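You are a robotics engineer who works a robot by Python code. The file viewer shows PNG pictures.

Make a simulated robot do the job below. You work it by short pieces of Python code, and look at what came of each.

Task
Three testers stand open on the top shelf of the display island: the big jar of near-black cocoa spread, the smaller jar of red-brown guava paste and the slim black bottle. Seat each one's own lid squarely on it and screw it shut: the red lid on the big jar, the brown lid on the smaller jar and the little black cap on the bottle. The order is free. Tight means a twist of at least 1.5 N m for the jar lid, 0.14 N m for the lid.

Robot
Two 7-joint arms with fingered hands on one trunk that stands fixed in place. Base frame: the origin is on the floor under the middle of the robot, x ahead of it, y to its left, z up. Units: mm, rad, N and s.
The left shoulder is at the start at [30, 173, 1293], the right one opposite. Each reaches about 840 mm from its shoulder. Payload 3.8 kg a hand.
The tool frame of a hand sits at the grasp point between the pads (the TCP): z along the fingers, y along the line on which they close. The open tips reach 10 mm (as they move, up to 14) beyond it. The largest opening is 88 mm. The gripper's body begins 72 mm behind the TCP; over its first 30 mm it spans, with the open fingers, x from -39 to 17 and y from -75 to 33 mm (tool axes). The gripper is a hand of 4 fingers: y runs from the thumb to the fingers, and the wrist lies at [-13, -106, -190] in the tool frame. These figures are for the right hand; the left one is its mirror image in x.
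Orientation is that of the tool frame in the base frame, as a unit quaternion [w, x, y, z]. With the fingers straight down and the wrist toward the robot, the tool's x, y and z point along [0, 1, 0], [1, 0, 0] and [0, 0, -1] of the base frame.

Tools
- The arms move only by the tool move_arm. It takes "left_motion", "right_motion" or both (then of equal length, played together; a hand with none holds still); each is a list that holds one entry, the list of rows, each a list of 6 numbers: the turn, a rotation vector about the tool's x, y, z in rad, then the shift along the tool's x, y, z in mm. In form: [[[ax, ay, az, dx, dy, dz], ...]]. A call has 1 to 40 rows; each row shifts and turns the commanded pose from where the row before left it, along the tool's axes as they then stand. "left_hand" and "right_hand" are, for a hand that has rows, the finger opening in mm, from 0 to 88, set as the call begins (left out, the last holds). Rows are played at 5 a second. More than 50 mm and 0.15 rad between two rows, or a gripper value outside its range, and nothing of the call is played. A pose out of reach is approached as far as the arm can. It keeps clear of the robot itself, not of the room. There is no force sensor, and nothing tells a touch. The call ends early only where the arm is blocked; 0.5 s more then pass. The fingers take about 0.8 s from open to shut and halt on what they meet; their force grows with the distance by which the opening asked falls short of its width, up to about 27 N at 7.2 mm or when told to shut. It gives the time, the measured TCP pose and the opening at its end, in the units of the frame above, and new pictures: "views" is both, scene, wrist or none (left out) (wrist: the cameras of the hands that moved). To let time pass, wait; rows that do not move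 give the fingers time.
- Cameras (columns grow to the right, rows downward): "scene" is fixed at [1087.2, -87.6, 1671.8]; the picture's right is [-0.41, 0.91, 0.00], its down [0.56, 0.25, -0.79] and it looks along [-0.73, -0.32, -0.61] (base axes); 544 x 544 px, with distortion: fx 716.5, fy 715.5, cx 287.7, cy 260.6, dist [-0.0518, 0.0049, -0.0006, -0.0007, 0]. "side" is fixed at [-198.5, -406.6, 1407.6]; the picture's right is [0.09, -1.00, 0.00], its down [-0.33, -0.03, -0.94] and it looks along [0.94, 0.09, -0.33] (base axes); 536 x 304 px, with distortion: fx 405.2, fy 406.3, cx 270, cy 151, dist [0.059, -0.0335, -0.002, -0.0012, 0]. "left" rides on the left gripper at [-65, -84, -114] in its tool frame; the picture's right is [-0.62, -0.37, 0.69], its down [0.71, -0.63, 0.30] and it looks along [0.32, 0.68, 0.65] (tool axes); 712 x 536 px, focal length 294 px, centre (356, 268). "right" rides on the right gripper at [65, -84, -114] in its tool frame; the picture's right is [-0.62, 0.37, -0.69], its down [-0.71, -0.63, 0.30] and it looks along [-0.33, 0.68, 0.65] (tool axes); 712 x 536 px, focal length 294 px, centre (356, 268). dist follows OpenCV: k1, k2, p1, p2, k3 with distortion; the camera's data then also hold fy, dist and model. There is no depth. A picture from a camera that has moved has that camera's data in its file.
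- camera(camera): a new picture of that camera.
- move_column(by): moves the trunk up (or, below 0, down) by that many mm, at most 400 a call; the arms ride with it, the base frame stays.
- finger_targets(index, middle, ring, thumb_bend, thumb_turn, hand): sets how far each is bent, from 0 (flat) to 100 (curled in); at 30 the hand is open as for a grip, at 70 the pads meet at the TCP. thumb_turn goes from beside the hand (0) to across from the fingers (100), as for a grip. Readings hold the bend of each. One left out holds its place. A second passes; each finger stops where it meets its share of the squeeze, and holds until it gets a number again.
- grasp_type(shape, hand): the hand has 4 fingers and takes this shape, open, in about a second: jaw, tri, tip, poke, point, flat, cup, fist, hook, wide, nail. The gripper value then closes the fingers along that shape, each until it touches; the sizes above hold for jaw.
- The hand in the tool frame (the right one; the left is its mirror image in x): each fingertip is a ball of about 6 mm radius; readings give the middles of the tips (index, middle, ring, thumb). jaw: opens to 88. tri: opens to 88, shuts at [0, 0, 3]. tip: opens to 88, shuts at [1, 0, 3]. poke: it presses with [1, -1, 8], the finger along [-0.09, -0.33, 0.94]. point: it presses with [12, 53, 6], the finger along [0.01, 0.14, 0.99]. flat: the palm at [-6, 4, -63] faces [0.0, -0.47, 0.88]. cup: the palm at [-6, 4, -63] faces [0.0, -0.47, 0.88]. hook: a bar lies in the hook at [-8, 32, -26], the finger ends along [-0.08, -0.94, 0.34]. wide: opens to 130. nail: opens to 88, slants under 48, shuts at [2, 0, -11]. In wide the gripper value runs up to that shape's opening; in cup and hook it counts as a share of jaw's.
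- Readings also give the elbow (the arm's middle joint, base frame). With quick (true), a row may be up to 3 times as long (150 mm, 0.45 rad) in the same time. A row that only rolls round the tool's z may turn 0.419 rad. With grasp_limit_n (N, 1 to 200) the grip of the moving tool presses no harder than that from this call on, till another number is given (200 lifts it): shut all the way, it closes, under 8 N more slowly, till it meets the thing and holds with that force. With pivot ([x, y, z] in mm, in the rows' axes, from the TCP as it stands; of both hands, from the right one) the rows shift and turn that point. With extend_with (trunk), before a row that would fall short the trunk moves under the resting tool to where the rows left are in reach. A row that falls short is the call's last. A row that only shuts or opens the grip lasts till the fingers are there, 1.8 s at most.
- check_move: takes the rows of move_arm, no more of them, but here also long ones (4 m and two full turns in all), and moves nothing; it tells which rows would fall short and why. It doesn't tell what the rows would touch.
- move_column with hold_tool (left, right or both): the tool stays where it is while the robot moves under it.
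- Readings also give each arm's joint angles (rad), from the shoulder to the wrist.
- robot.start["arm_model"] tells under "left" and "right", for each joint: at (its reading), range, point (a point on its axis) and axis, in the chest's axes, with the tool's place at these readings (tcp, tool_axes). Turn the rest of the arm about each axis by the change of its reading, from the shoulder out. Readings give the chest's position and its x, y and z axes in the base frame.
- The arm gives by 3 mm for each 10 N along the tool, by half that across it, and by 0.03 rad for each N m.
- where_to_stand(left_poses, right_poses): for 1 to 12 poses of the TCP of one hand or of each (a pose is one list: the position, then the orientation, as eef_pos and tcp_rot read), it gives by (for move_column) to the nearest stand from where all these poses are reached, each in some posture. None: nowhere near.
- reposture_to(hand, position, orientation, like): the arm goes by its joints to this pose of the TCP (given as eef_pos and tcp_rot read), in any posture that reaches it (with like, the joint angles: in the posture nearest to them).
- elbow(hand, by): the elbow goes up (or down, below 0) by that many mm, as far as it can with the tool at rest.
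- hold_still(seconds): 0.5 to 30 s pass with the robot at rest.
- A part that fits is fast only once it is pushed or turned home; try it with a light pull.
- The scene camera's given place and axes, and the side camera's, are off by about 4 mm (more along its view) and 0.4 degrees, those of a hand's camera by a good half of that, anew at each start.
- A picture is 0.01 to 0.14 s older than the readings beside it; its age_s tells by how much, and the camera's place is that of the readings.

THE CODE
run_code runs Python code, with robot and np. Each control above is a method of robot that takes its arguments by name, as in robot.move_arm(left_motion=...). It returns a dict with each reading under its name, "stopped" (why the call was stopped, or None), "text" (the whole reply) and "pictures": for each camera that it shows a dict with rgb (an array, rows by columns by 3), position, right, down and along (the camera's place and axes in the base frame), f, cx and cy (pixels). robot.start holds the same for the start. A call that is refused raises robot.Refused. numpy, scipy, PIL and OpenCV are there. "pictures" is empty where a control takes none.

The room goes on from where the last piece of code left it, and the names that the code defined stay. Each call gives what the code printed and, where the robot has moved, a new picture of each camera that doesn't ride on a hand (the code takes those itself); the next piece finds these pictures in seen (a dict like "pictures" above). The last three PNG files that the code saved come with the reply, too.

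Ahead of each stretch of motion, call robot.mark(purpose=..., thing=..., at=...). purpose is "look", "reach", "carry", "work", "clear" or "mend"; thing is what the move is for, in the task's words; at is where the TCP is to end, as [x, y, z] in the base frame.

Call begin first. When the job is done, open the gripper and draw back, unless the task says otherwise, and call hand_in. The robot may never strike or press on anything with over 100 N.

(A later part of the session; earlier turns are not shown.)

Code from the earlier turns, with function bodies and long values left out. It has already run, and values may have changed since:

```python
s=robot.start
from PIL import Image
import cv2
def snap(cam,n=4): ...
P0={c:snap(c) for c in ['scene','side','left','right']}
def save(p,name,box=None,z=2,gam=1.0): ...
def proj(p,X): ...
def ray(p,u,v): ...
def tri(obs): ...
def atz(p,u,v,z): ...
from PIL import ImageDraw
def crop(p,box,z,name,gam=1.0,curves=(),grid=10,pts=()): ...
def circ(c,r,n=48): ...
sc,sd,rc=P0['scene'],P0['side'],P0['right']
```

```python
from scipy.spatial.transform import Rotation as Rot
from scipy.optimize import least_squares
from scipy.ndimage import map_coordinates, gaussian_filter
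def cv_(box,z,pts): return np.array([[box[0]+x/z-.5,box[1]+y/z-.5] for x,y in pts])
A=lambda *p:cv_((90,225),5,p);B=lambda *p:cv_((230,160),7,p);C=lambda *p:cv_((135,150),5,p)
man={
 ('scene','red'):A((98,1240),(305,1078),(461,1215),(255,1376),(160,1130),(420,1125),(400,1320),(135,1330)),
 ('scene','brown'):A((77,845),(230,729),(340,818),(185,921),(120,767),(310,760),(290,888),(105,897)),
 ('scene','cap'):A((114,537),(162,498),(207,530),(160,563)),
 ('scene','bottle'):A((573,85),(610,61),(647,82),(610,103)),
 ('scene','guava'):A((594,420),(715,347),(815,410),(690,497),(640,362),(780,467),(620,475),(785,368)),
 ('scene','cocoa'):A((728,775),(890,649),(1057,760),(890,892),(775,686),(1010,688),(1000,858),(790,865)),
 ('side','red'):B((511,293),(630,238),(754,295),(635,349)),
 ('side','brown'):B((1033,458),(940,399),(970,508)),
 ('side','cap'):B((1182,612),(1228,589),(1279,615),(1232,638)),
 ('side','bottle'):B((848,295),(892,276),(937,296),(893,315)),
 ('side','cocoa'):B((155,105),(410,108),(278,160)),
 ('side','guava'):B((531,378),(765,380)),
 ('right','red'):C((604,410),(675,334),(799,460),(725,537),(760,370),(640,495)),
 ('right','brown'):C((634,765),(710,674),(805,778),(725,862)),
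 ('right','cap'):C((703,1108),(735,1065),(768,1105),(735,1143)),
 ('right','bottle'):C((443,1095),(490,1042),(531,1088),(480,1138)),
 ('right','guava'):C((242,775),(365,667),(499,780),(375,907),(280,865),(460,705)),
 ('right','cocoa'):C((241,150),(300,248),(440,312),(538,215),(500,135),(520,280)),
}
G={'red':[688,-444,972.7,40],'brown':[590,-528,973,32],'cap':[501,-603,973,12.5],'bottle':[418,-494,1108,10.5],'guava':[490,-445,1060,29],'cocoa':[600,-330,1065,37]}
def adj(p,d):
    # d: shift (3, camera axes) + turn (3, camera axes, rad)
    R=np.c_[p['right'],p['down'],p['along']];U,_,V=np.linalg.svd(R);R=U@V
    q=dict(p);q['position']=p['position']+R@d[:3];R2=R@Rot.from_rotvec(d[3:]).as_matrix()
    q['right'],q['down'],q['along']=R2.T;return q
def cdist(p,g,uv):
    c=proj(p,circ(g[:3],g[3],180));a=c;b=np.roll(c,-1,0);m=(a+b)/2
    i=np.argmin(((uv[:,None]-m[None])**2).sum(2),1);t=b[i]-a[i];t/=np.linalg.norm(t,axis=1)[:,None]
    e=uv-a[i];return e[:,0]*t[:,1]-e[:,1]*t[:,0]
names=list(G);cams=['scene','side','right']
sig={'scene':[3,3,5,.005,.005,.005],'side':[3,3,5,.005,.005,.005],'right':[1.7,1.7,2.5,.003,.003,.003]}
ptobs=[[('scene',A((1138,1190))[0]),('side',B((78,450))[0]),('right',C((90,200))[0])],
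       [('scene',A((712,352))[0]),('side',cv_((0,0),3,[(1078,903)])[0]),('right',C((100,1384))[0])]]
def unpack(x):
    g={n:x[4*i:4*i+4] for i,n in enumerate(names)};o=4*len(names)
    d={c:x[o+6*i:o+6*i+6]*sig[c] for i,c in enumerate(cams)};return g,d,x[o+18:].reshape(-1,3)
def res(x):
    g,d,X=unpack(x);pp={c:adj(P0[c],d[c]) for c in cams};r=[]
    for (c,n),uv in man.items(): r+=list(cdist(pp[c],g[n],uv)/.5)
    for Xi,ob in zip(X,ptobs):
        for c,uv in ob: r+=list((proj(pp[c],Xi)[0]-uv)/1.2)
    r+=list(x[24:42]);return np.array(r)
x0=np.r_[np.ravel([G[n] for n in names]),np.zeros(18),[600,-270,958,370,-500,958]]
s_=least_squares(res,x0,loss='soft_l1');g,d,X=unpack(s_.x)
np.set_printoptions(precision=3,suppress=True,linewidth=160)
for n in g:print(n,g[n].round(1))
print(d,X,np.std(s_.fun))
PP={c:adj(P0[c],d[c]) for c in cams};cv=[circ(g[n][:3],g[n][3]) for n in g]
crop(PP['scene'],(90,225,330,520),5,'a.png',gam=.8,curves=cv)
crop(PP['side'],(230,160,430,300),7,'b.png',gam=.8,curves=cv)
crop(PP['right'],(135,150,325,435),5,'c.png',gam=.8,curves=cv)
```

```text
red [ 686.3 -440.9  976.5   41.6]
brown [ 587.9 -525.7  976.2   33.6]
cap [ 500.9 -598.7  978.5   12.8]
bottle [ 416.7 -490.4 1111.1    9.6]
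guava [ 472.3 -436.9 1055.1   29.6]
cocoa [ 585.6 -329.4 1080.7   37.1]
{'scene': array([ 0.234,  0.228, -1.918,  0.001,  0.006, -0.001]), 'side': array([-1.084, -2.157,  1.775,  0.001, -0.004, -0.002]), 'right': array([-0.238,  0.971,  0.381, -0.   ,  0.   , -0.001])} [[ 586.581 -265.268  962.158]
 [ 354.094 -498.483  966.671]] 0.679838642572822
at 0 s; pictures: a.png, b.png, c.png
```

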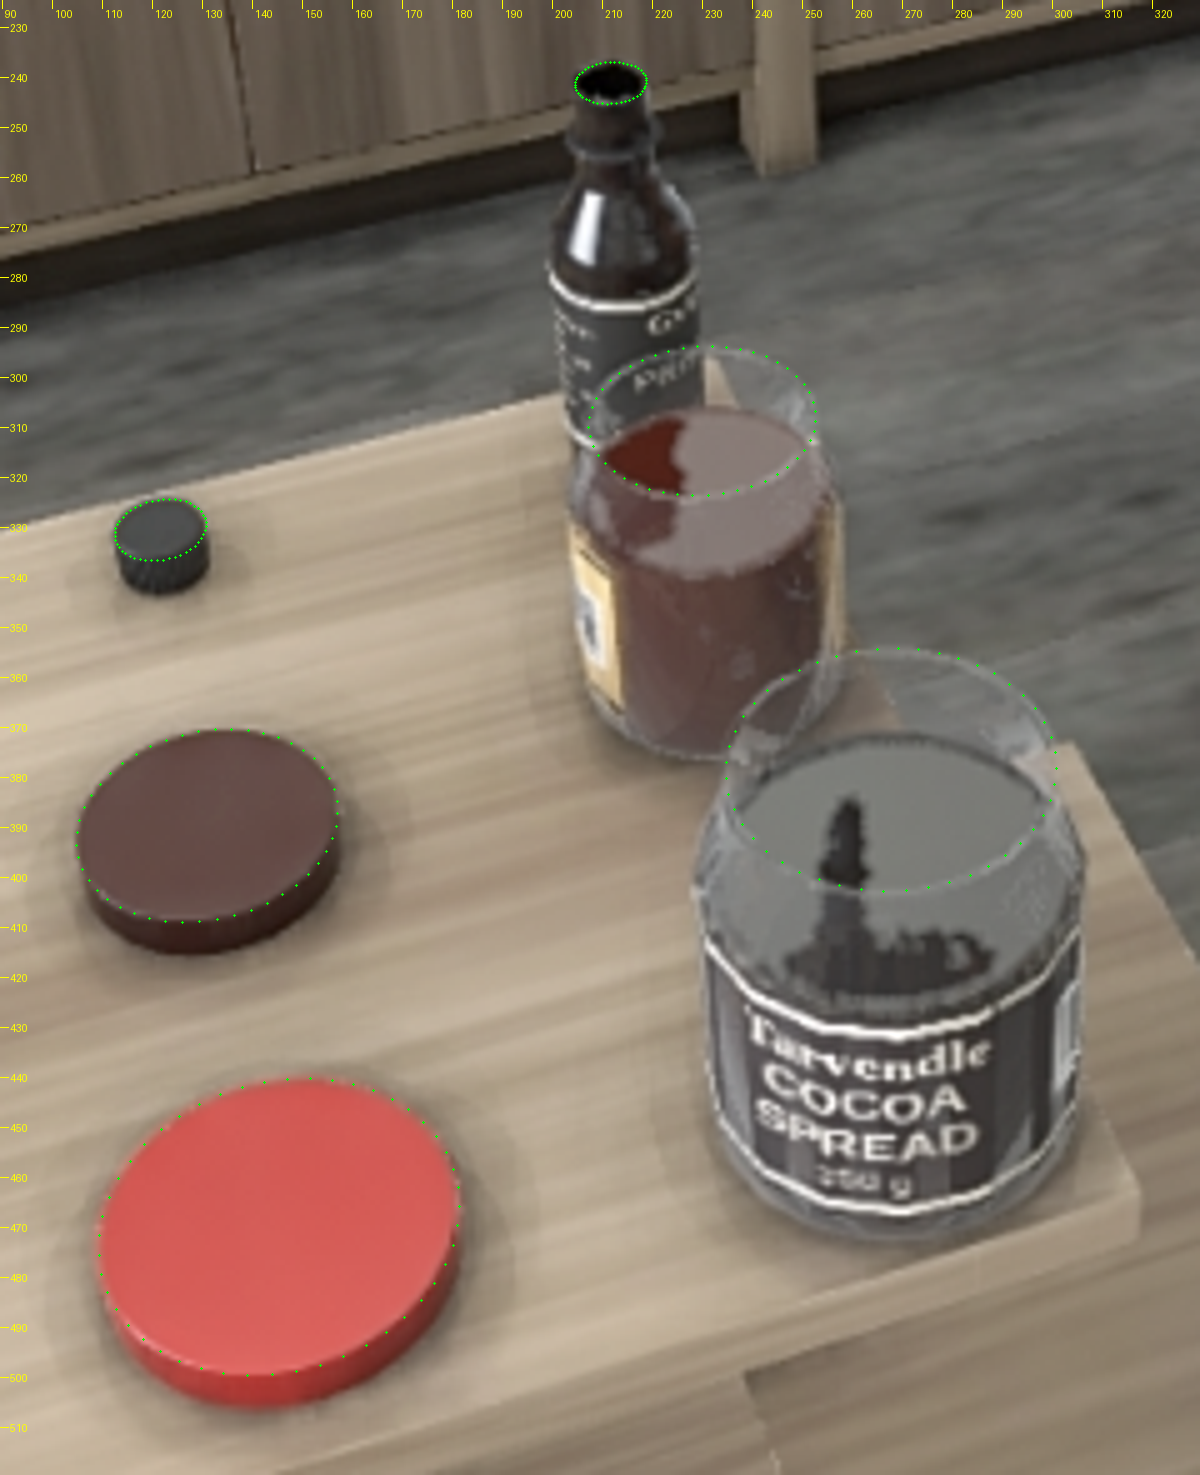

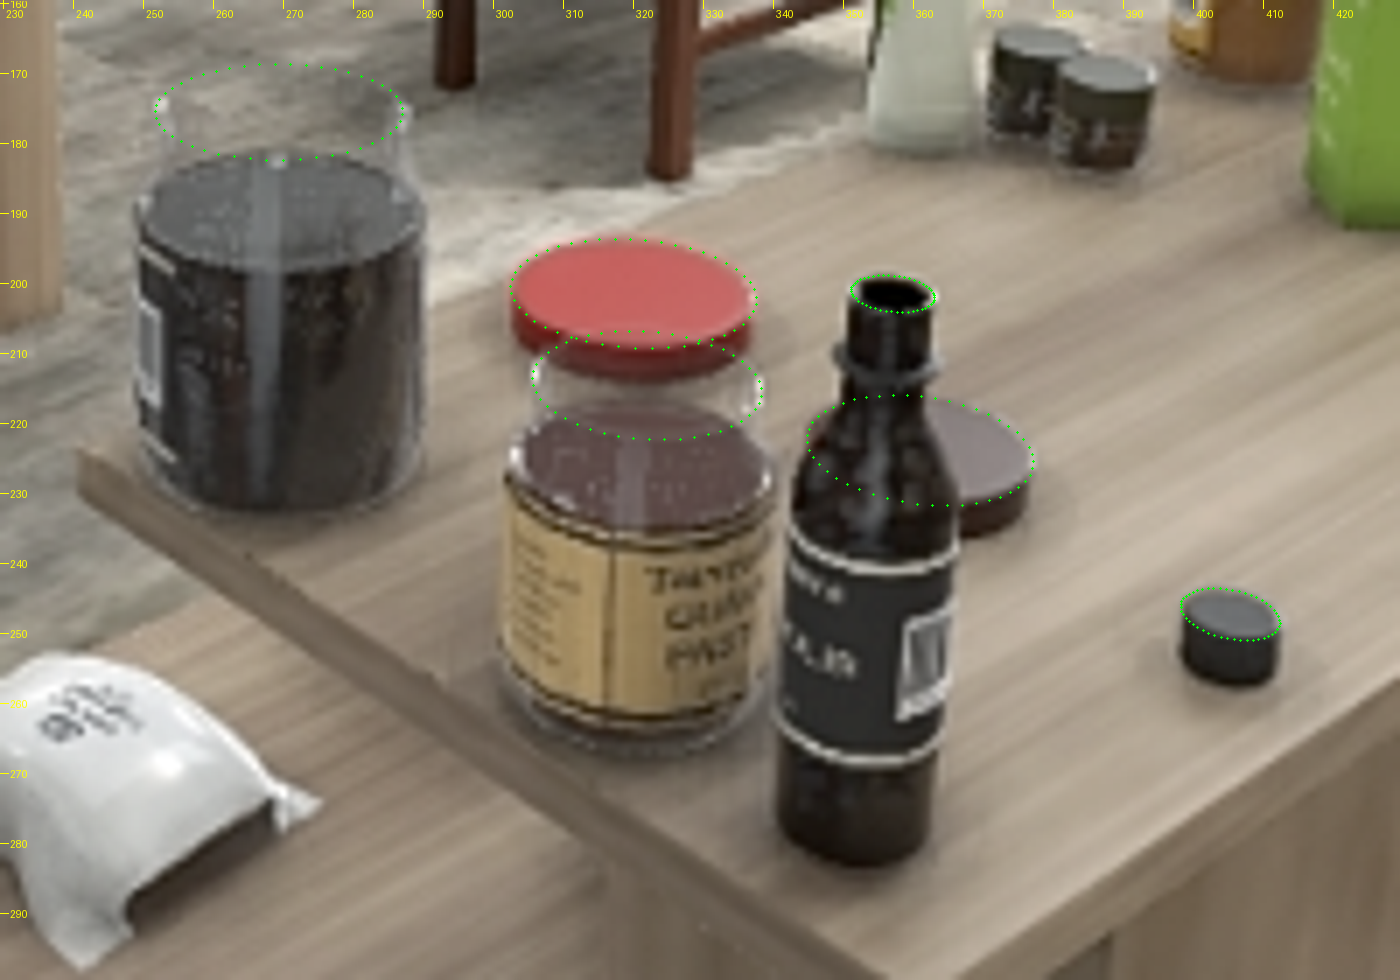

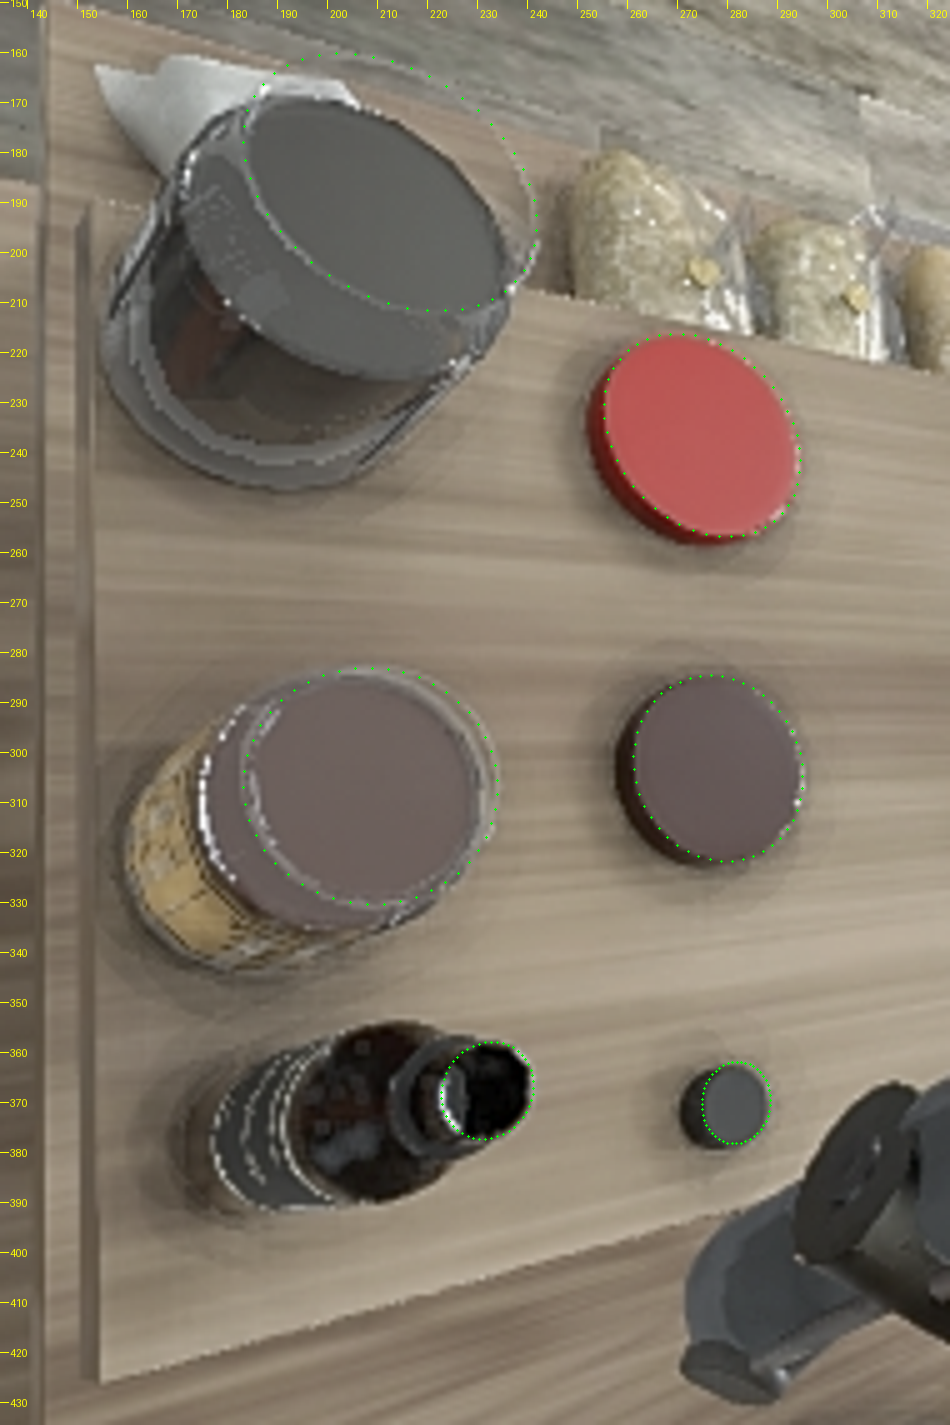

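```python
def zbot(c,n,uv,r=None):
    f=lambda z:cdist(PP[c],np.r_[g[n][:2],z,r or g[n][3]],uv)
    return least_squares(f,[g[n][2]-10 if r is None else 963]).x
print('red',zbot('scene','red',A((260,1408))),zbot('side','red',B((635,381))),zbot('right','red',C((640,515))))
print('brown',zbot('scene','brown',A((190,955))),zbot('side','brown',B((965,537))),zbot('right','brown',C((615,770))))
print('cap',zbot('scene','cap',A((162,595))),zbot('side','cap',B((1230,687))),zbot('right','cap',C((680,1110))))
def sil(c,n,uv):
    out=[]
    for u,v in uv:
        p=PP[c];dd=ray(p,u,v);o=p['position'];t=((g[n][:2]-o[:2])@dd[:2])/(dd[:2]@dd[:2]);X=o+t*dd
        out.append((round(np.linalg.norm(X[:2]-g[n][:2]),1),round(X[2])))
    return [(float(a),b) for a,b in out]
print('cocoa',sil('scene','cocoa',A((695,880),(1086,860),(705,1080),(1082,1080))),sil('side','cocoa',B((134,215),(427,215),(137,440),(427,440),(160,160),(412,160))))
print('guava',sil('scene','guava',A((568,510),(843,500),(583,670),(845,640))),sil('side','guava',B((503,470),(776,470),(497,660),(533,410),(760,410))))
print('bottle',sil('side','bottle',B((790,500),(960,510),(776,810),(932,815),(833,358),(942,362),(841,390),(923,390),(848,320),(933,320),(815,430),(945,440))))
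from scipy.spatial.transform import Rotation as Rot
AM=robot.start['arm_model']
def fk(h,q,cz=1292.,full=False):
    m=AM[h];R=np.eye(3);t=np.array([1.,-.4,cz]);pts=[];ax=[]
    for i in range(7):
        a=np.array(m['axis'][i]);a/=np.linalg.norm(a);p=np.array(m['point'][i])
        pts.append(R@p+t);ax.append(R@a)
        Ri=Rot.from_rotvec(a*(q[i]-m['at'][i])).as_matrix()
        t=t+R@(p-Ri@p);R=R@Ri
    P=R@np.array(m['tcp'])+t;Rt=R@np.array(m['tool_axes']).T
    return (P,Rt,np.array(pts),np.array(ax)) if full else (P,Rt)
def ik(h,P,Rt,q0,cz=1292.,w=0.02,margin=.03):
    rg=np.array(AM[h]['range']);lo,hi=rg[:,0]+margin,rg[:,1]-margin;q0=np.clip(q0,lo+1e-4,hi-1e-4)
    def f(q):
        p,R=fk(h,q,cz);return np.r_[(p-P)/100,Rot.from_matrix(R@Rt.T).as_rotvec()*2,w*(q-q0)]
    s=least_squares(f,q0,bounds=(lo,hi),max_nfev=60);return s.x,np.linalg.norm(s.fun[:3])*100,np.linalg.norm(s.fun[3:6])/2
def Rdown(a):
    # fingers down; tool y (thumb->fingers) has heading a (deg)
    a=np.radians(a);y=np.array([np.cos(a),np.sin(a),0]);z=np.array([0,0,-1.]);return np.c_[np.cross(y,z),y,z]
def Rside(a,pitch=0):
    # left hand, fingers level at heading a, tool x down; pitch>0 dips the fingers
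    a=np.radians(a);z=np.array([np.cos(a),np.sin(a),0]);x=np.array([0,0,-1.]);R=np.c_[x,np.cross(z,x),z]
    return R@Rot.from_rotvec([0,np.radians(pitch),0]).as_matrix()
def quat(R): x,y,z,w=Rot.from_matrix(R).as_quat();return [w,x,y,z]
def q2R(q): return Rot.from_quat([q[1],q[2],q[3],q[0]]).as_matrix()
print(Rside(-45))
```

```text
red [963.82] [964.547] [967.023]
brown [963.728] [965.386] [962.708]
cap [965.246] [963.86] [964.257]
cocoa [(45.6, 1048), (44.3, 1052), (46.5, 976), (45.0, 972)] [(44.0, 1048), (44.8, 1048), (44.3, 971), (46.1, 971), (35.9, 1065), (40.0, 1065)]
guava [(36.9, 1028), (36.0, 1025), (36.9, 968), (35.5, 973)] [(36.7, 1028), (34.5, 1034), (36.8, 969), (29.3, 1046), (29.5, 1050)]
bottle [(20.5, 1054), (19.3, 1057), (19.0, 966), (18.9, 971), (12.7, 1093), (12.4, 1095), (10.3, 1085), (8.6, 1087), (9.8, 1103), (9.5, 1105), (15.7, 1073), (14.5, 1075)]
[[ 0.     0.707  0.707]
 [ 0.     0.707 -0.707]
 [-1.     0.     0.   ]]
at 0 s; pictures: none, as the robot has not moved
```

```python
import time
t0=time.time()
zs={'cocoa':1020,'guava':1010,'bottle':1035}
for n in ['cocoa','guava','bottle']:
    for pitch in (0,25):
        out=[]
        for h in (-35,-45,-55,-65,-80,-95):
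            P=np.r_[g[n][:2],zs[n]]
            try:
                r=robot.where_to_stand(left_poses=[list(P)+quat(Rside(h,pitch))])
                out.append((h,r.get('by',r['text'])))
            except robot.Refused as e: out.append((h,str(e)))
        print(n,pitch,out)
print(r,time.time()-t0, Rside(-45,25))
```

```text
cocoa 0 [(-35, -300.0), (-45, -300.0), (-55, -300.0), (-65, -300.0), (-80, -300.0), (-95, -300.0)]
cocoa 25 [(-35, None), (-45, -200.0), (-55, -200.0), (-65, -200.0), (-80, -200.0), (-95, -200.0)]
guava 0 [(-35, None), (-45, None), (-55, -300.0), (-65, -300.0), (-80, -300.0), (-95, -300.0)]
guava 25 [(-35, None), (-45, None), (-55, -200.0), (-65, -200.0), (-80, -200.0), (-95, -200.0)]
bottle 0 [(-35, None), (-45, None), (-55, None), (-65, -200.0), (-80, -200.0), (-95, -200.0)]
bottle 25 [(-35, None), (-45, None), (-55, None), (-65, -200.0), (-80, -200.0), (-95, -200.0)]
{'stopped': None, 'text': 'by: -200.0', 'by': -200.0, 'pictures': {}} 7.567167282104492 [[-0.299  0.707  0.641]
 [ 0.299  0.707 -0.641]
 [-0.906  0.    -0.423]]
at 0 s; pictures: scene, side
```

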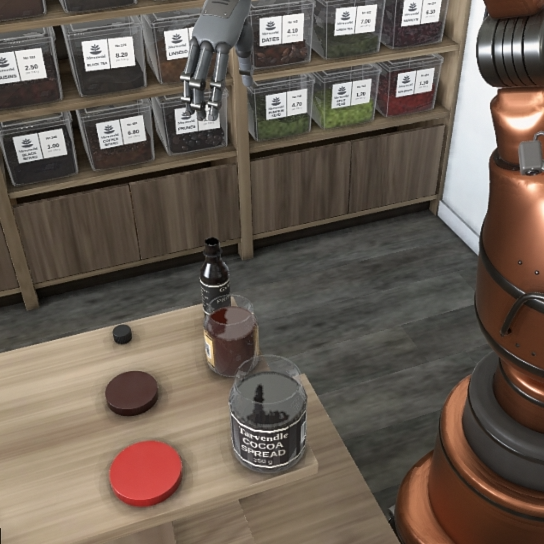

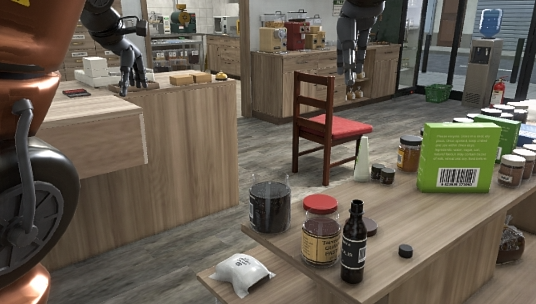

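```python
qL0=np.array(robot.start['left_joint angles']);qR0=np.array(robot.start['right_joint angles'])
def yawrange(P,cz,a0):
    q,e,er=ik('right',P,Rdown(a0),qR0,cz,w=.005);q,e,er=ik('right',P,Rdown(a0),q,cz,w=.005)
    if e>1: return None,round(e)
    out=[]
    for sgn in (1,-1):
        a=a0;qq=q.copy()
        while abs(a-a0)<200:
            q2,e,er=ik('right',P,Rdown(a+sgn*10),qq,cz,w=.01,margin=.06)
            if e>.7 or er>.006:break
            a+=sgn*10;qq=q2
        out.append((a,qq.round(1).tolist()))
    return out
for cz in (1110,1060,1010):
    print('cz',cz)
    for n,z in (('red',972),('brown',972),('cap',973),('cocoa',1080),('guava',1054),('bottle',1110)):
        print(' ',n,yawrange(np.r_[g[n][:2],z],cz,-20))
    for n,h,z in (('cocoa',-70,1020),('guava',-72,1008),('bottle',-70,1030)):
        for p in (0,15):
            q,e,er=ik('left',np.r_[g[n][:2],z],Rside(h,p),qL0,cz,w=.003)
            f=fk('left',q,cz,True)
            print('  L',n,p,q.round(2),round(e,1),round(er,3),f[2][3].round(),round(np.linalg.norm(f[2][5]-f[2][1])))
```

```text
cz 1110
  red [(0, [0.3, 1.1, -0.3, 0.5, 0.3, 0.8, -0.6]), (-60, [0.1, 1.3, -1.0, 0.4, 0.2, 1.0, 0.8])]
  brown [(20, [0.6, 1.0, -0.1, 0.6, 0.4, 1.1, -1.2]), (-100, [0.1, 1.3, -1.4, 0.5, 0.4, 1.2, 1.2])]
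  cap [(30, [0.8, 1.1, -0.0, 0.3, 0.4, 1.4, -1.5]), (-120, [0.2, 1.3, -1.5, 0.7, 0.5, 1.3, 1.3])]
  cocoa [(70, [0.3, 0.9, -0.1, 0.6, 0.4, 1.5, -1.6]), (-120, [-0.2, 1.3, -1.5, 0.4, 0.3, 1.8, 1.7])]
  guava [(100, [0.5, 0.9, -0.1, 0.6, 0.3, 1.9, -2.3]), (-170, [-0.0, 1.1, -1.3, 0.7, 0.3, 1.9, 2.2])]
  bottle [(80, [0.7, 0.6, -0.2, 0.8, 0.4, 1.8, -2.1]), (-170, [0.1, 0.7, -0.6, 0.8, -0.3, 1.9, 2.3])]
  L cocoa 0 [-0.65  1.38  0.01  1.27  0.14 -0.9   1.2 ] 0.0 0.0 [ 287.   -3. 1202.] 541
  L cocoa 15 [-0.81  1.29 -0.19  1.3   0.34 -0.61  1.09] 0.0 0.0 [ 256.  -20. 1240.] 537
  L guava 0 [-0.95  1.5   0.    1.19  0.44 -0.96  1.09] 0.0 0.0 [ 220.  -79. 1188.] 554
  L guava 15 [-1.1   1.41 -0.21  1.22  0.73 -0.65  0.92] 0.0 0.0 [ 185.  -89. 1223.] 549
  L bottle 0 [-1.11  1.56  0.02  1.03  0.71 -0.95  0.9 ] 0.0 0.0 [ 174. -109. 1180.] 574
  L bottle 15 [-1.26  1.48 -0.23  1.06  1.14 -0.64  0.63] 0.0 0.0 [ 139. -115. 1212.] 572
cz 1060
  red [(0, [0.4, 1.2, -0.3, 0.2, 0.3, 1.0, -0.6]), (-50, [0.1, 1.1, -0.9, 0.5, 0.1, 0.9, 0.6])]
  brown [(20, [0.6, 1.0, -0.1, 0.5, 0.4, 1.2, -1.2]), (-100, [0.2, 1.2, -1.3, 0.4, 0.3, 1.4, 1.2])]
  cap [(20, [0.8, 0.8, -0.1, 0.6, 0.5, 1.2, -1.4]), (-120, [0.2, 1.2, -1.4, 0.5, 0.4, 1.4, 1.3])]
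  cocoa [(60, [0.3, 0.8, -0.1, 0.7, 0.4, 1.5, -1.4]), (-110, [-0.3, 1.1, -1.3, 0.5, 0.1, 1.7, 1.5])]
  guava [(90, [0.5, 0.8, -0.1, 0.6, 0.3, 1.9, -2.1]), (-160, [-0.1, 1.0, -1.1, 0.7, 0.0, 1.9, 2.1])]
  bottle [(70, [0.6, 0.6, -0.2, 0.7, 0.4, 1.9, -1.9]), (-160, [0.0, 0.7, -0.8, 0.8, -0.4, 1.9, 2.1])]
  L cocoa 0 [-0.7   1.27 -0.03  1.32  0.19 -0.83  1.2 ] 0.0 0.0 [ 274.    1. 1188.] 534
  L cocoa 15 [-0.87  1.2  -0.26  1.31  0.39 -0.51  1.1 ] 0.0 0.0 [ 239.  -17. 1220.] 534
  L guava 0 [-1.    1.39 -0.05  1.24  0.51 -0.89  1.08] 0.0 0.0 [ 207.  -74. 1175.] 546
  L guava 15 [-1.17  1.33 -0.31  1.25  0.82 -0.55  0.9 ] 0.0 0.0 [ 165.  -85. 1203.] 545
  L bottle 0 [-1.17  1.45 -0.07  1.08  0.81 -0.87  0.89] 0.0 0.0 [ 159. -105. 1166.] 568
  L bottle 15 [-1.27  1.38 -0.23  1.07  1.23 -0.61  0.51] 0.0 0.0 [ 135. -105. 1190.] 570
cz 1010
  red [(-20, [0.2, 1.0, -0.5, 0.4, 0.2, 1.0, -0.1]), (-40, [0.1, 1.1, -0.7, 0.4, 0.1, 1.0, 0.3])]
  brown [(10, [0.5, 0.8, -0.2, 0.6, 0.4, 1.1, -1.0]), (-90, [0.1, 1.1, -1.2, 0.5, 0.1, 1.2, 1.0])]
  cap [(20, [0.8, 0.9, -0.1, 0.4, 0.5, 1.4, -1.3]), (-110, [0.1, 1.0, -1.3, 0.7, 0.2, 1.3, 1.2])]
  cocoa [(50, [0.2, 0.7, -0.1, 0.6, 0.4, 1.5, -1.2]), (-100, [-0.3, 1.0, -1.1, 0.5, -0.1, 1.7, 1.4])]
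  guava [(80, [0.5, 0.7, -0.1, 0.5, 0.4, 1.9, -1.9]), (-150, [-0.1, 0.9, -1.1, 0.7, -0.1, 1.9, 1.9])]
  bottle [(60, [0.6, 0.5, -0.2, 0.6, 0.5, 1.9, -1.7]), (-150, [-0.1, 0.7, -1.1, 0.7, -0.2, 1.9, 1.8])]
  L cocoa 0 [-0.76  1.18 -0.07  1.33  0.24 -0.75  1.19] 0.0 0.0 [ 258.    6. 1169.] 532
  L cocoa 15 [-0.94  1.13 -0.35  1.3   0.44 -0.4   1.11] 0.0 0.0 [ 220.  -16. 1193.] 536
  L guava 0 [-1.05  1.29 -0.11  1.27  0.58 -0.81  1.06] 0.0 0.0 [ 192.  -67. 1156.] 542
  L guava 15 [-1.23  1.25 -0.39  1.24  0.93 -0.45  0.82] 0.0 0.0 [ 150.  -79. 1176.] 546
  L bottle 0 [-1.18  1.36 -0.06  1.09  0.86 -0.82  0.8 ] 0.0 0.0 [ 156.  -94. 1144.] 567
  L bottle 15 [-1.34  1.33 -0.38  1.05  1.46 -0.5   0.36] 0.0 0.0 [ 116. -102. 1160.] 573
at 0 s; pictures: none, as the robot has not moved
```

```python
from scipy.interpolate import PchipInterpolator
from scipy.spatial.transform import Slerp
CMD={h:(np.array(robot.start[h+'_eef_pos'],float),q2R(robot.start[h+'_tcp_rot'])) for h in('left','right')}
last=robot.start
def meas(h,r=None):
    r=r or last;return np.array(r[h+'_eef_pos'],float),q2R(r[h+'_tcp_rot'])
def path(h,wps,n=None,v=35,w=.11,ease=True):
    # smooth path through waypoints [(P,R)...]; returns poses
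    Ps=[CMD[h][0]]+[np.array(p,float) for p,_ in wps];Rs=[CMD[h][1]]+[R for _,R in wps]
    d=[max(np.linalg.norm(Ps[i+1]-Ps[i])/v,Rot.from_matrix(Rs[i].T@Rs[i+1]).magnitude()/w,1e-3) for i in range(len(wps))]
    s=np.r_[0,np.cumsum(d)]
    if n is None:n=max(1,int(np.ceil(s[-1]*(1.15 if ease else 1))))
    t=np.arange(1,n+1)/n
    if ease and n>3:
        k=np.minimum(1,np.minimum(np.arange(n)+1,n-np.arange(n))/2.5);t=np.cumsum(k)/k.sum()
    t=np.clip(t*s[-1],0,s[-1])
    Pi=PchipInterpolator(s,np.array(Ps))(t);Ri=Slerp(s,Rot.from_matrix(np.array(Rs)))(t).as_matrix()
    return list(zip(Pi,Ri))
def rows(h,poses):
    P,R=CMD[h];out=[]
    for p,r in poses:
        out.append([float(x) for x in np.r_[Rot.from_matrix(R.T@r).as_rotvec(),R.T@(p-P)]]);P,R=p,r
    return out
def yawof(R): return np.degrees(np.arctan2(R[1,1],R[0,1]))
def report(r,hs=('left','right')):
    print('t',r.get('time'),'stopped',r['stopped'])
    for h in hs:
        P,R=meas(h,r);e=Rot.from_matrix(R@CMD[h][1].T).as_rotvec()
        print(h,P,'err',(P-CMD[h][0]).round(1),e.round(3),'yaw %.1f'%yawof(R),'w',r[h+'_grip_width'],'tips',r[h+'_fingertips'])
def pad(L,Rr):
    n=max(len(L),len(Rr));return L+[L[-1]]*(n-len(L)),Rr+[Rr[-1]]*(n-len(Rr))
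def check(L=None,R=None):
    kw={}
    if L and R: L,R=pad(L,R)
    if L:kw['left_motion']=[rows('left',L)]
    if R:kw['right_motion']=[rows('right',R)]
    print(robot.check_move(**kw)['text'])
def go(L=None,R=None,quiet=False,**kw):
    global last
    if L and R: L,R=pad(L,R)
    if L:kw['left_motion']=[rows('left',L)]
    if R:kw['right_motion']=[rows('right',R)]
    r=robot.move_arm(**kw);last=r
    if L:CMD['left']=L[-1]
    if R:CMD['right']=R[-1]
    if not quiet or r['stopped']:report(r,[h for h,x in(('left',L),('right',R)) if x])
    if r['stopped']:print(r['text'])
    return r
def hold(h,n=1): return [CMD[h]]*n
RL=Rside(-70,10);zL=RL[:,2]
Lg=np.r_[g['cocoa'][:2],1018];Lpre=Lg-100*np.r_[zL[:2],0]/np.linalg.norm(zL[:2])
up=np.array([0,0,1.])
Rr=Rdown(-20);Rg=np.r_[g['red'][:2],974]+4.5*Rr[:,0]
L1=path('left',[(Lpre+210*up,RL)]);R1=path('right',[(Rg+(210+45)*up,Rr)],n=len(L1))
print(len(L1),Lpre);check(L1,R1)
L2=path('left',[(Lpre+210*up,RL),(Lg+210*up,RL)]);check(L2)
for nm,hh,z in(('guava',-72,1008),('bottle',-70,1030)):
    check(path('left',[(Lpre+210*up,RL),(np.r_[g[nm][:2],z+210],Rside(hh,10))]))
```

```text
15 [ 551.398 -235.457 1018.   ]
every row is in reach
left fingertips at the last pose, as now bent (base frame): [[599.0, -221.0, 1233.0], [599.0, -219.0, 1219.0], [597.0, -214.0, 1206.0], [505.0, -253.0, 1228.0]]
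right fingertips at the last pose, as now bent (base frame): [[736.0, -449.0, 1227.0], [732.0, -463.0, 1226.0], [727.0, -476.0, 1229.0], [641.0, -420.0, 1228.0]]
every row is in reach
left fingertips at the last pose, as now bent (base frame): [[633.0, -315.0, 1233.0], [634.0, -313.0, 1219.0], [632.0, -308.0, 1206.0], [539.0, -347.0, 1228.0]]
every row is in reach
left fingertips at the last pose, as now bent (base frame): [[520.0, -424.0, 1223.0], [521.0, -422.0, 1209.0], [519.0, -417.0, 1196.0], [425.0, -453.0, 1219.0]]
every row is in reach
left fingertips at the last pose, as now bent (base frame): [[463.0, -476.0, 1245.0], [464.0, -474.0, 1231.0], [462.0, -469.0, 1218.0], [370.0, -508.0, 1240.0]]
at 0 s; pictures: scene, side
```

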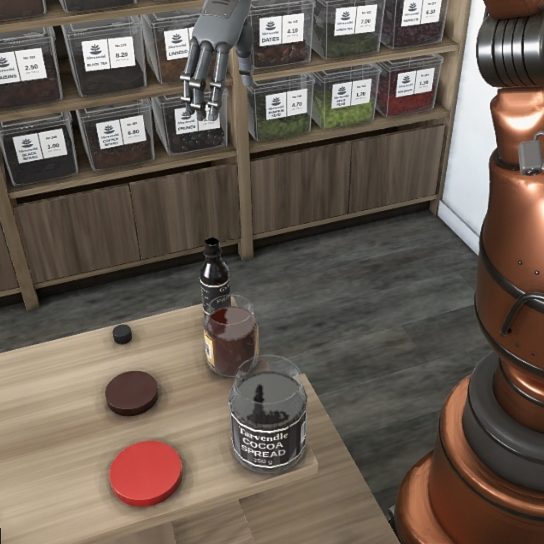

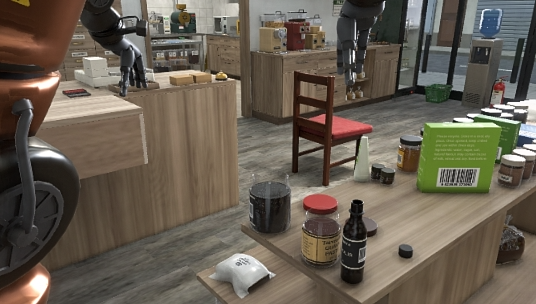

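```python
for yw in (-45,-55):
    Rr=Rdown(yw);Rg=np.r_[g['red'][:2],974]+4.5*Rr[:,0]
    check(R=path('right',[(Rg+(210+50)*up,Rr),(Rg+210*up,Rr)]))
def toolpts(h,pts,r=None):
    P,R=meas(h,r);return P+np.array(pts,float)@R.T
def ring(c,ax,r,n=36):
    ax=np.array(ax,float);ax/=np.linalg.norm(ax);u=np.cross(ax,[1,0,0]);u/=np.linalg.norm(u);v=np.cross(ax,u);t=np.linspace(0,2*np.pi,n,endpoint=False)
    return np.array(c)+r*(np.outer(np.cos(t),u)+np.outer(np.sin(t),v))
cvs=[toolpts('left',ring(np.array([13,-106,-190])+k*np.array([0,.6,.8]),[0,.6,.8],40)) for k in(0,70)]
crop(PP['side'],(60,0,180,110),9,'a.png',gam=.6,curves=cvs,pts=toolpts('left',last['left_fingertips']+[[-65,-84,-114]]))
crop(PP['side'],(320,0,410,100),9,'b.png',gam=.6,pts=toolpts('right',last['right_fingertips']))
crop(PP['scene'],(165,0,275,130),8,'c.png',gam=.7,pts=toolpts('right',last['right_fingertips']))
```

```text
every row is in reach
right fingertips at the last pose, as now bent (base frame): [[727.0, -470.0, 1182.0], [718.0, -480.0, 1181.0], [708.0, -490.0, 1184.0], [654.0, -403.0, 1183.0]]
right hand would fall short: row 9, 10 (row 9: the arm is stretched; short by 7.0 mm and 0.035 rad; another posture of the arm reaches the last pose; with extend_with the robot looks for a place from which the rows are in reach)
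right fingertips at the last pose, as now bent (base frame): [[722.0, -476.0, 1182.0], [711.0, -485.0, 1181.0], [700.0, -493.0, 1184.0], [661.0, -398.0, 1183.0]]
at 0 s; pictures: scene, side, a.png, b.png, c.png
```

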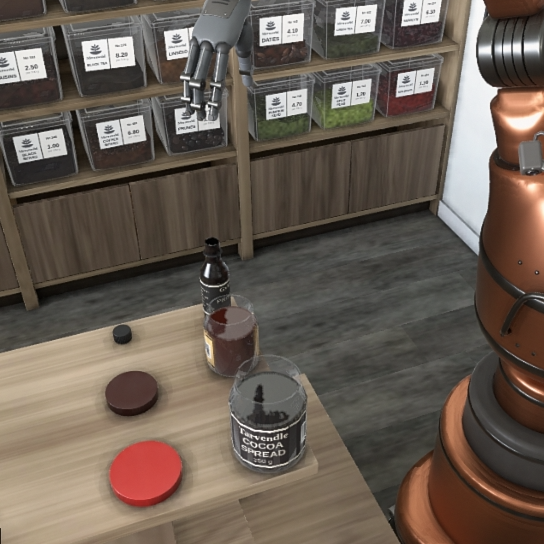

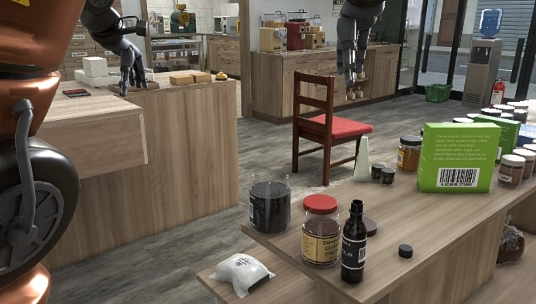

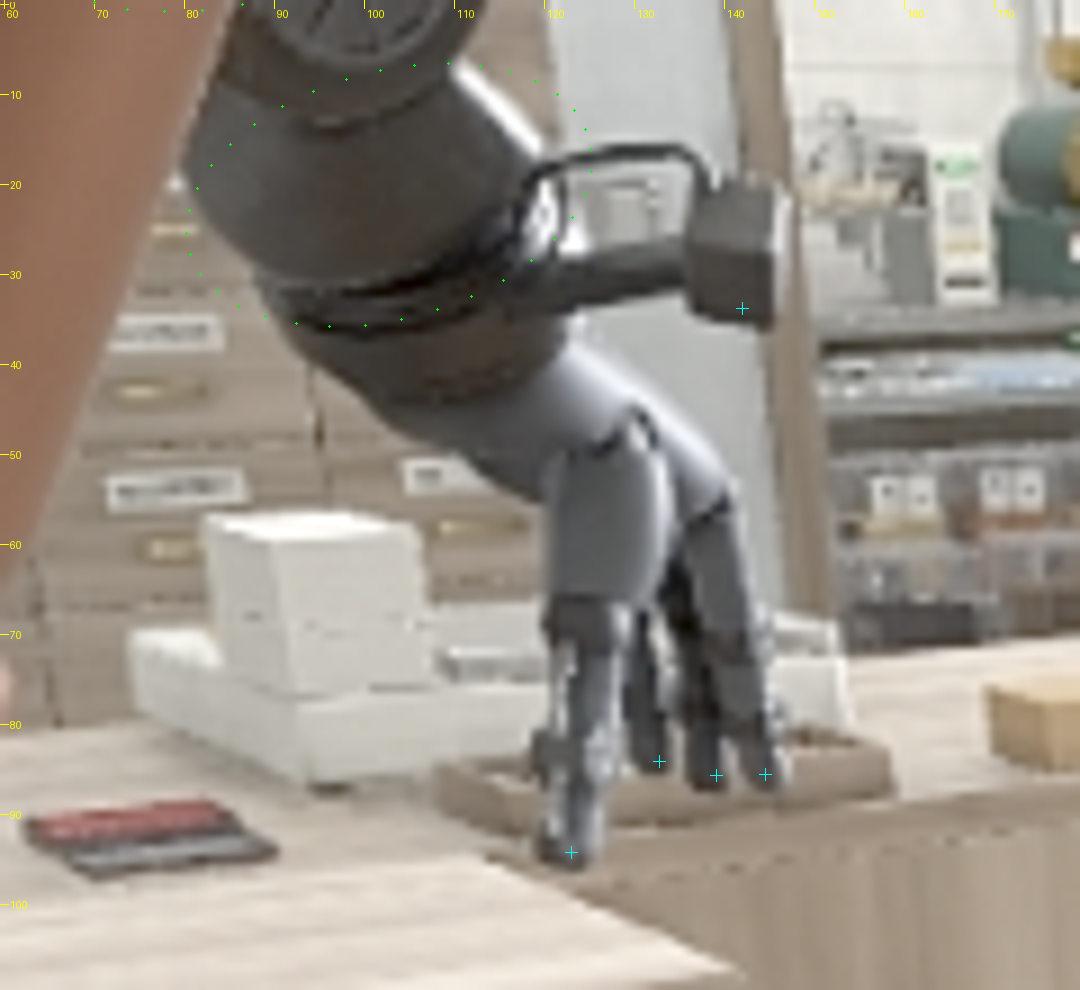

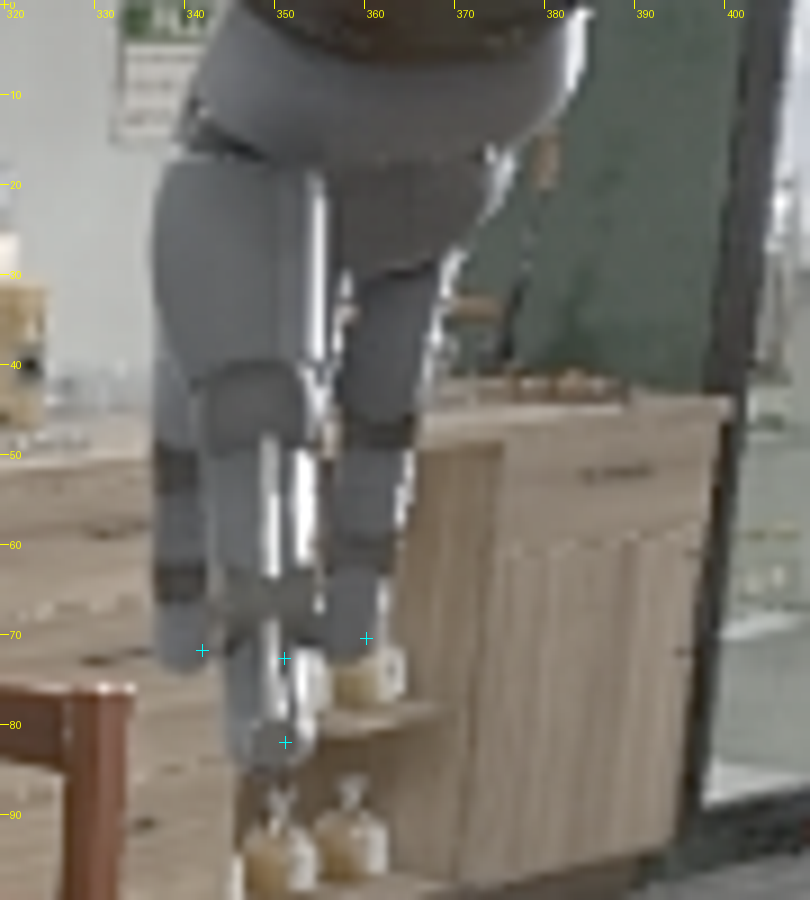

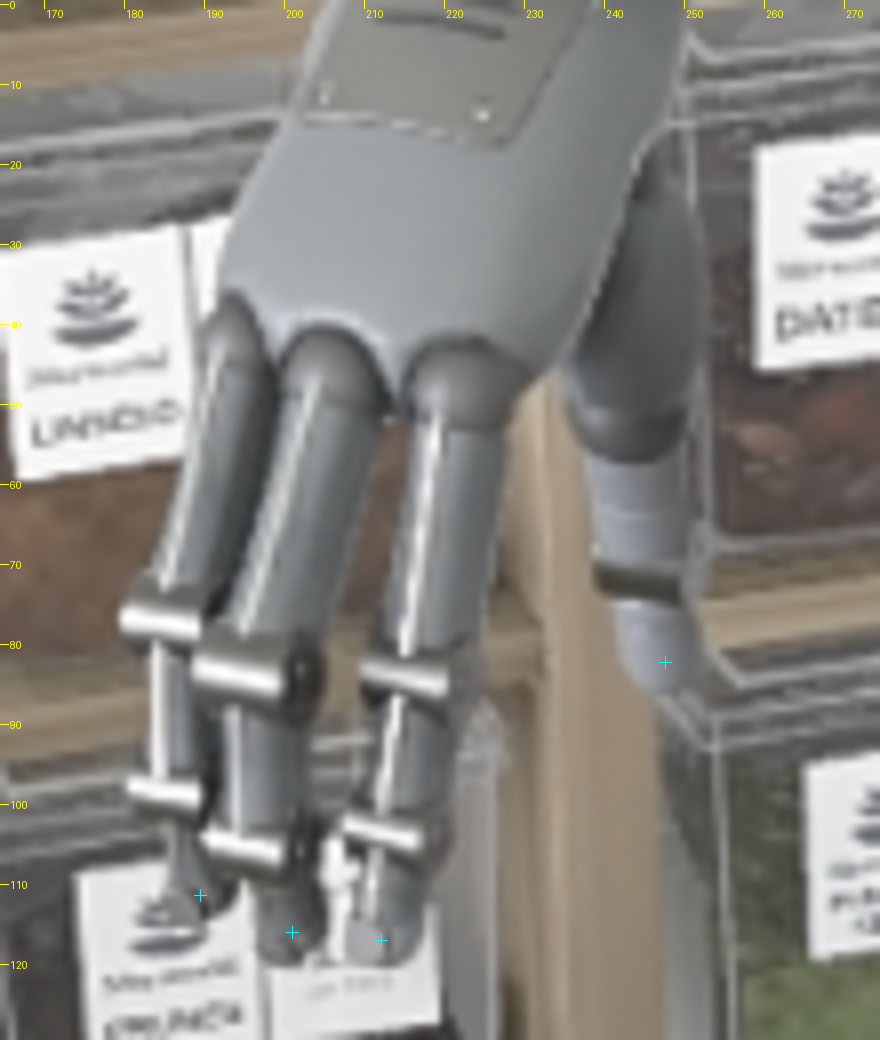

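```python
Rr=Rdown(-40);Rg=np.r_[g['red'][:2],974]+4.5*Rr[:,0]
DZ=200
L1=path('left',[(Lpre+DZ*up,RL)]);R1=path('right',[(Rg+(DZ+50)*up,Rr)],n=len(L1))
robot.mark(purpose='reach',thing='red lid',at=[float(x) for x in Rg])
r=go(L1,R1)
print(r['chest position'],r['left_joint angles'],r['right_joint angles'],r['left_elbow'])
P1={c:snap(c) for c in ['scene','side','left','right']};S1=r
save(P1['left'],'l.png');save(P1['right'],'r.png')
```

```text
t 3.6 stopped None
left [ 553.4 -235.6 1217.8] err [ 2.  -0.1 -0.2] [ 0.002 -0.005  0.   ] yaw 20.0 w 87.3 tips [[-4.1, 48.4, 2.0], [9.0, 50.4, 2.9], [22.6, 50.2, -0.3], [0.1, -49.5, 1.7]]
right [ 690.6 -439.2 1222.1] err [ 1.4 -1.7 -1.9] [ 0.     0.009 -0.005] yaw -40.3 w 87.5 tips [[5.1, 49.3, 2.2], [-9.0, 49.7, 3.6], [-22.8, 50.8, 0.2], [0.1, -50.3, 0.9]]
[1.0, -0.3, 1291.9] [-0.714, 1.068, -0.176, 1.758, 0.094, -0.918, 1.285] [0.126, 1.086, -0.627, 0.461, -0.002, 0.929, 0.379] [261.2, 34.8, 1475.8]
at 4 s; pictures: scene, side, l.png, r.png
```

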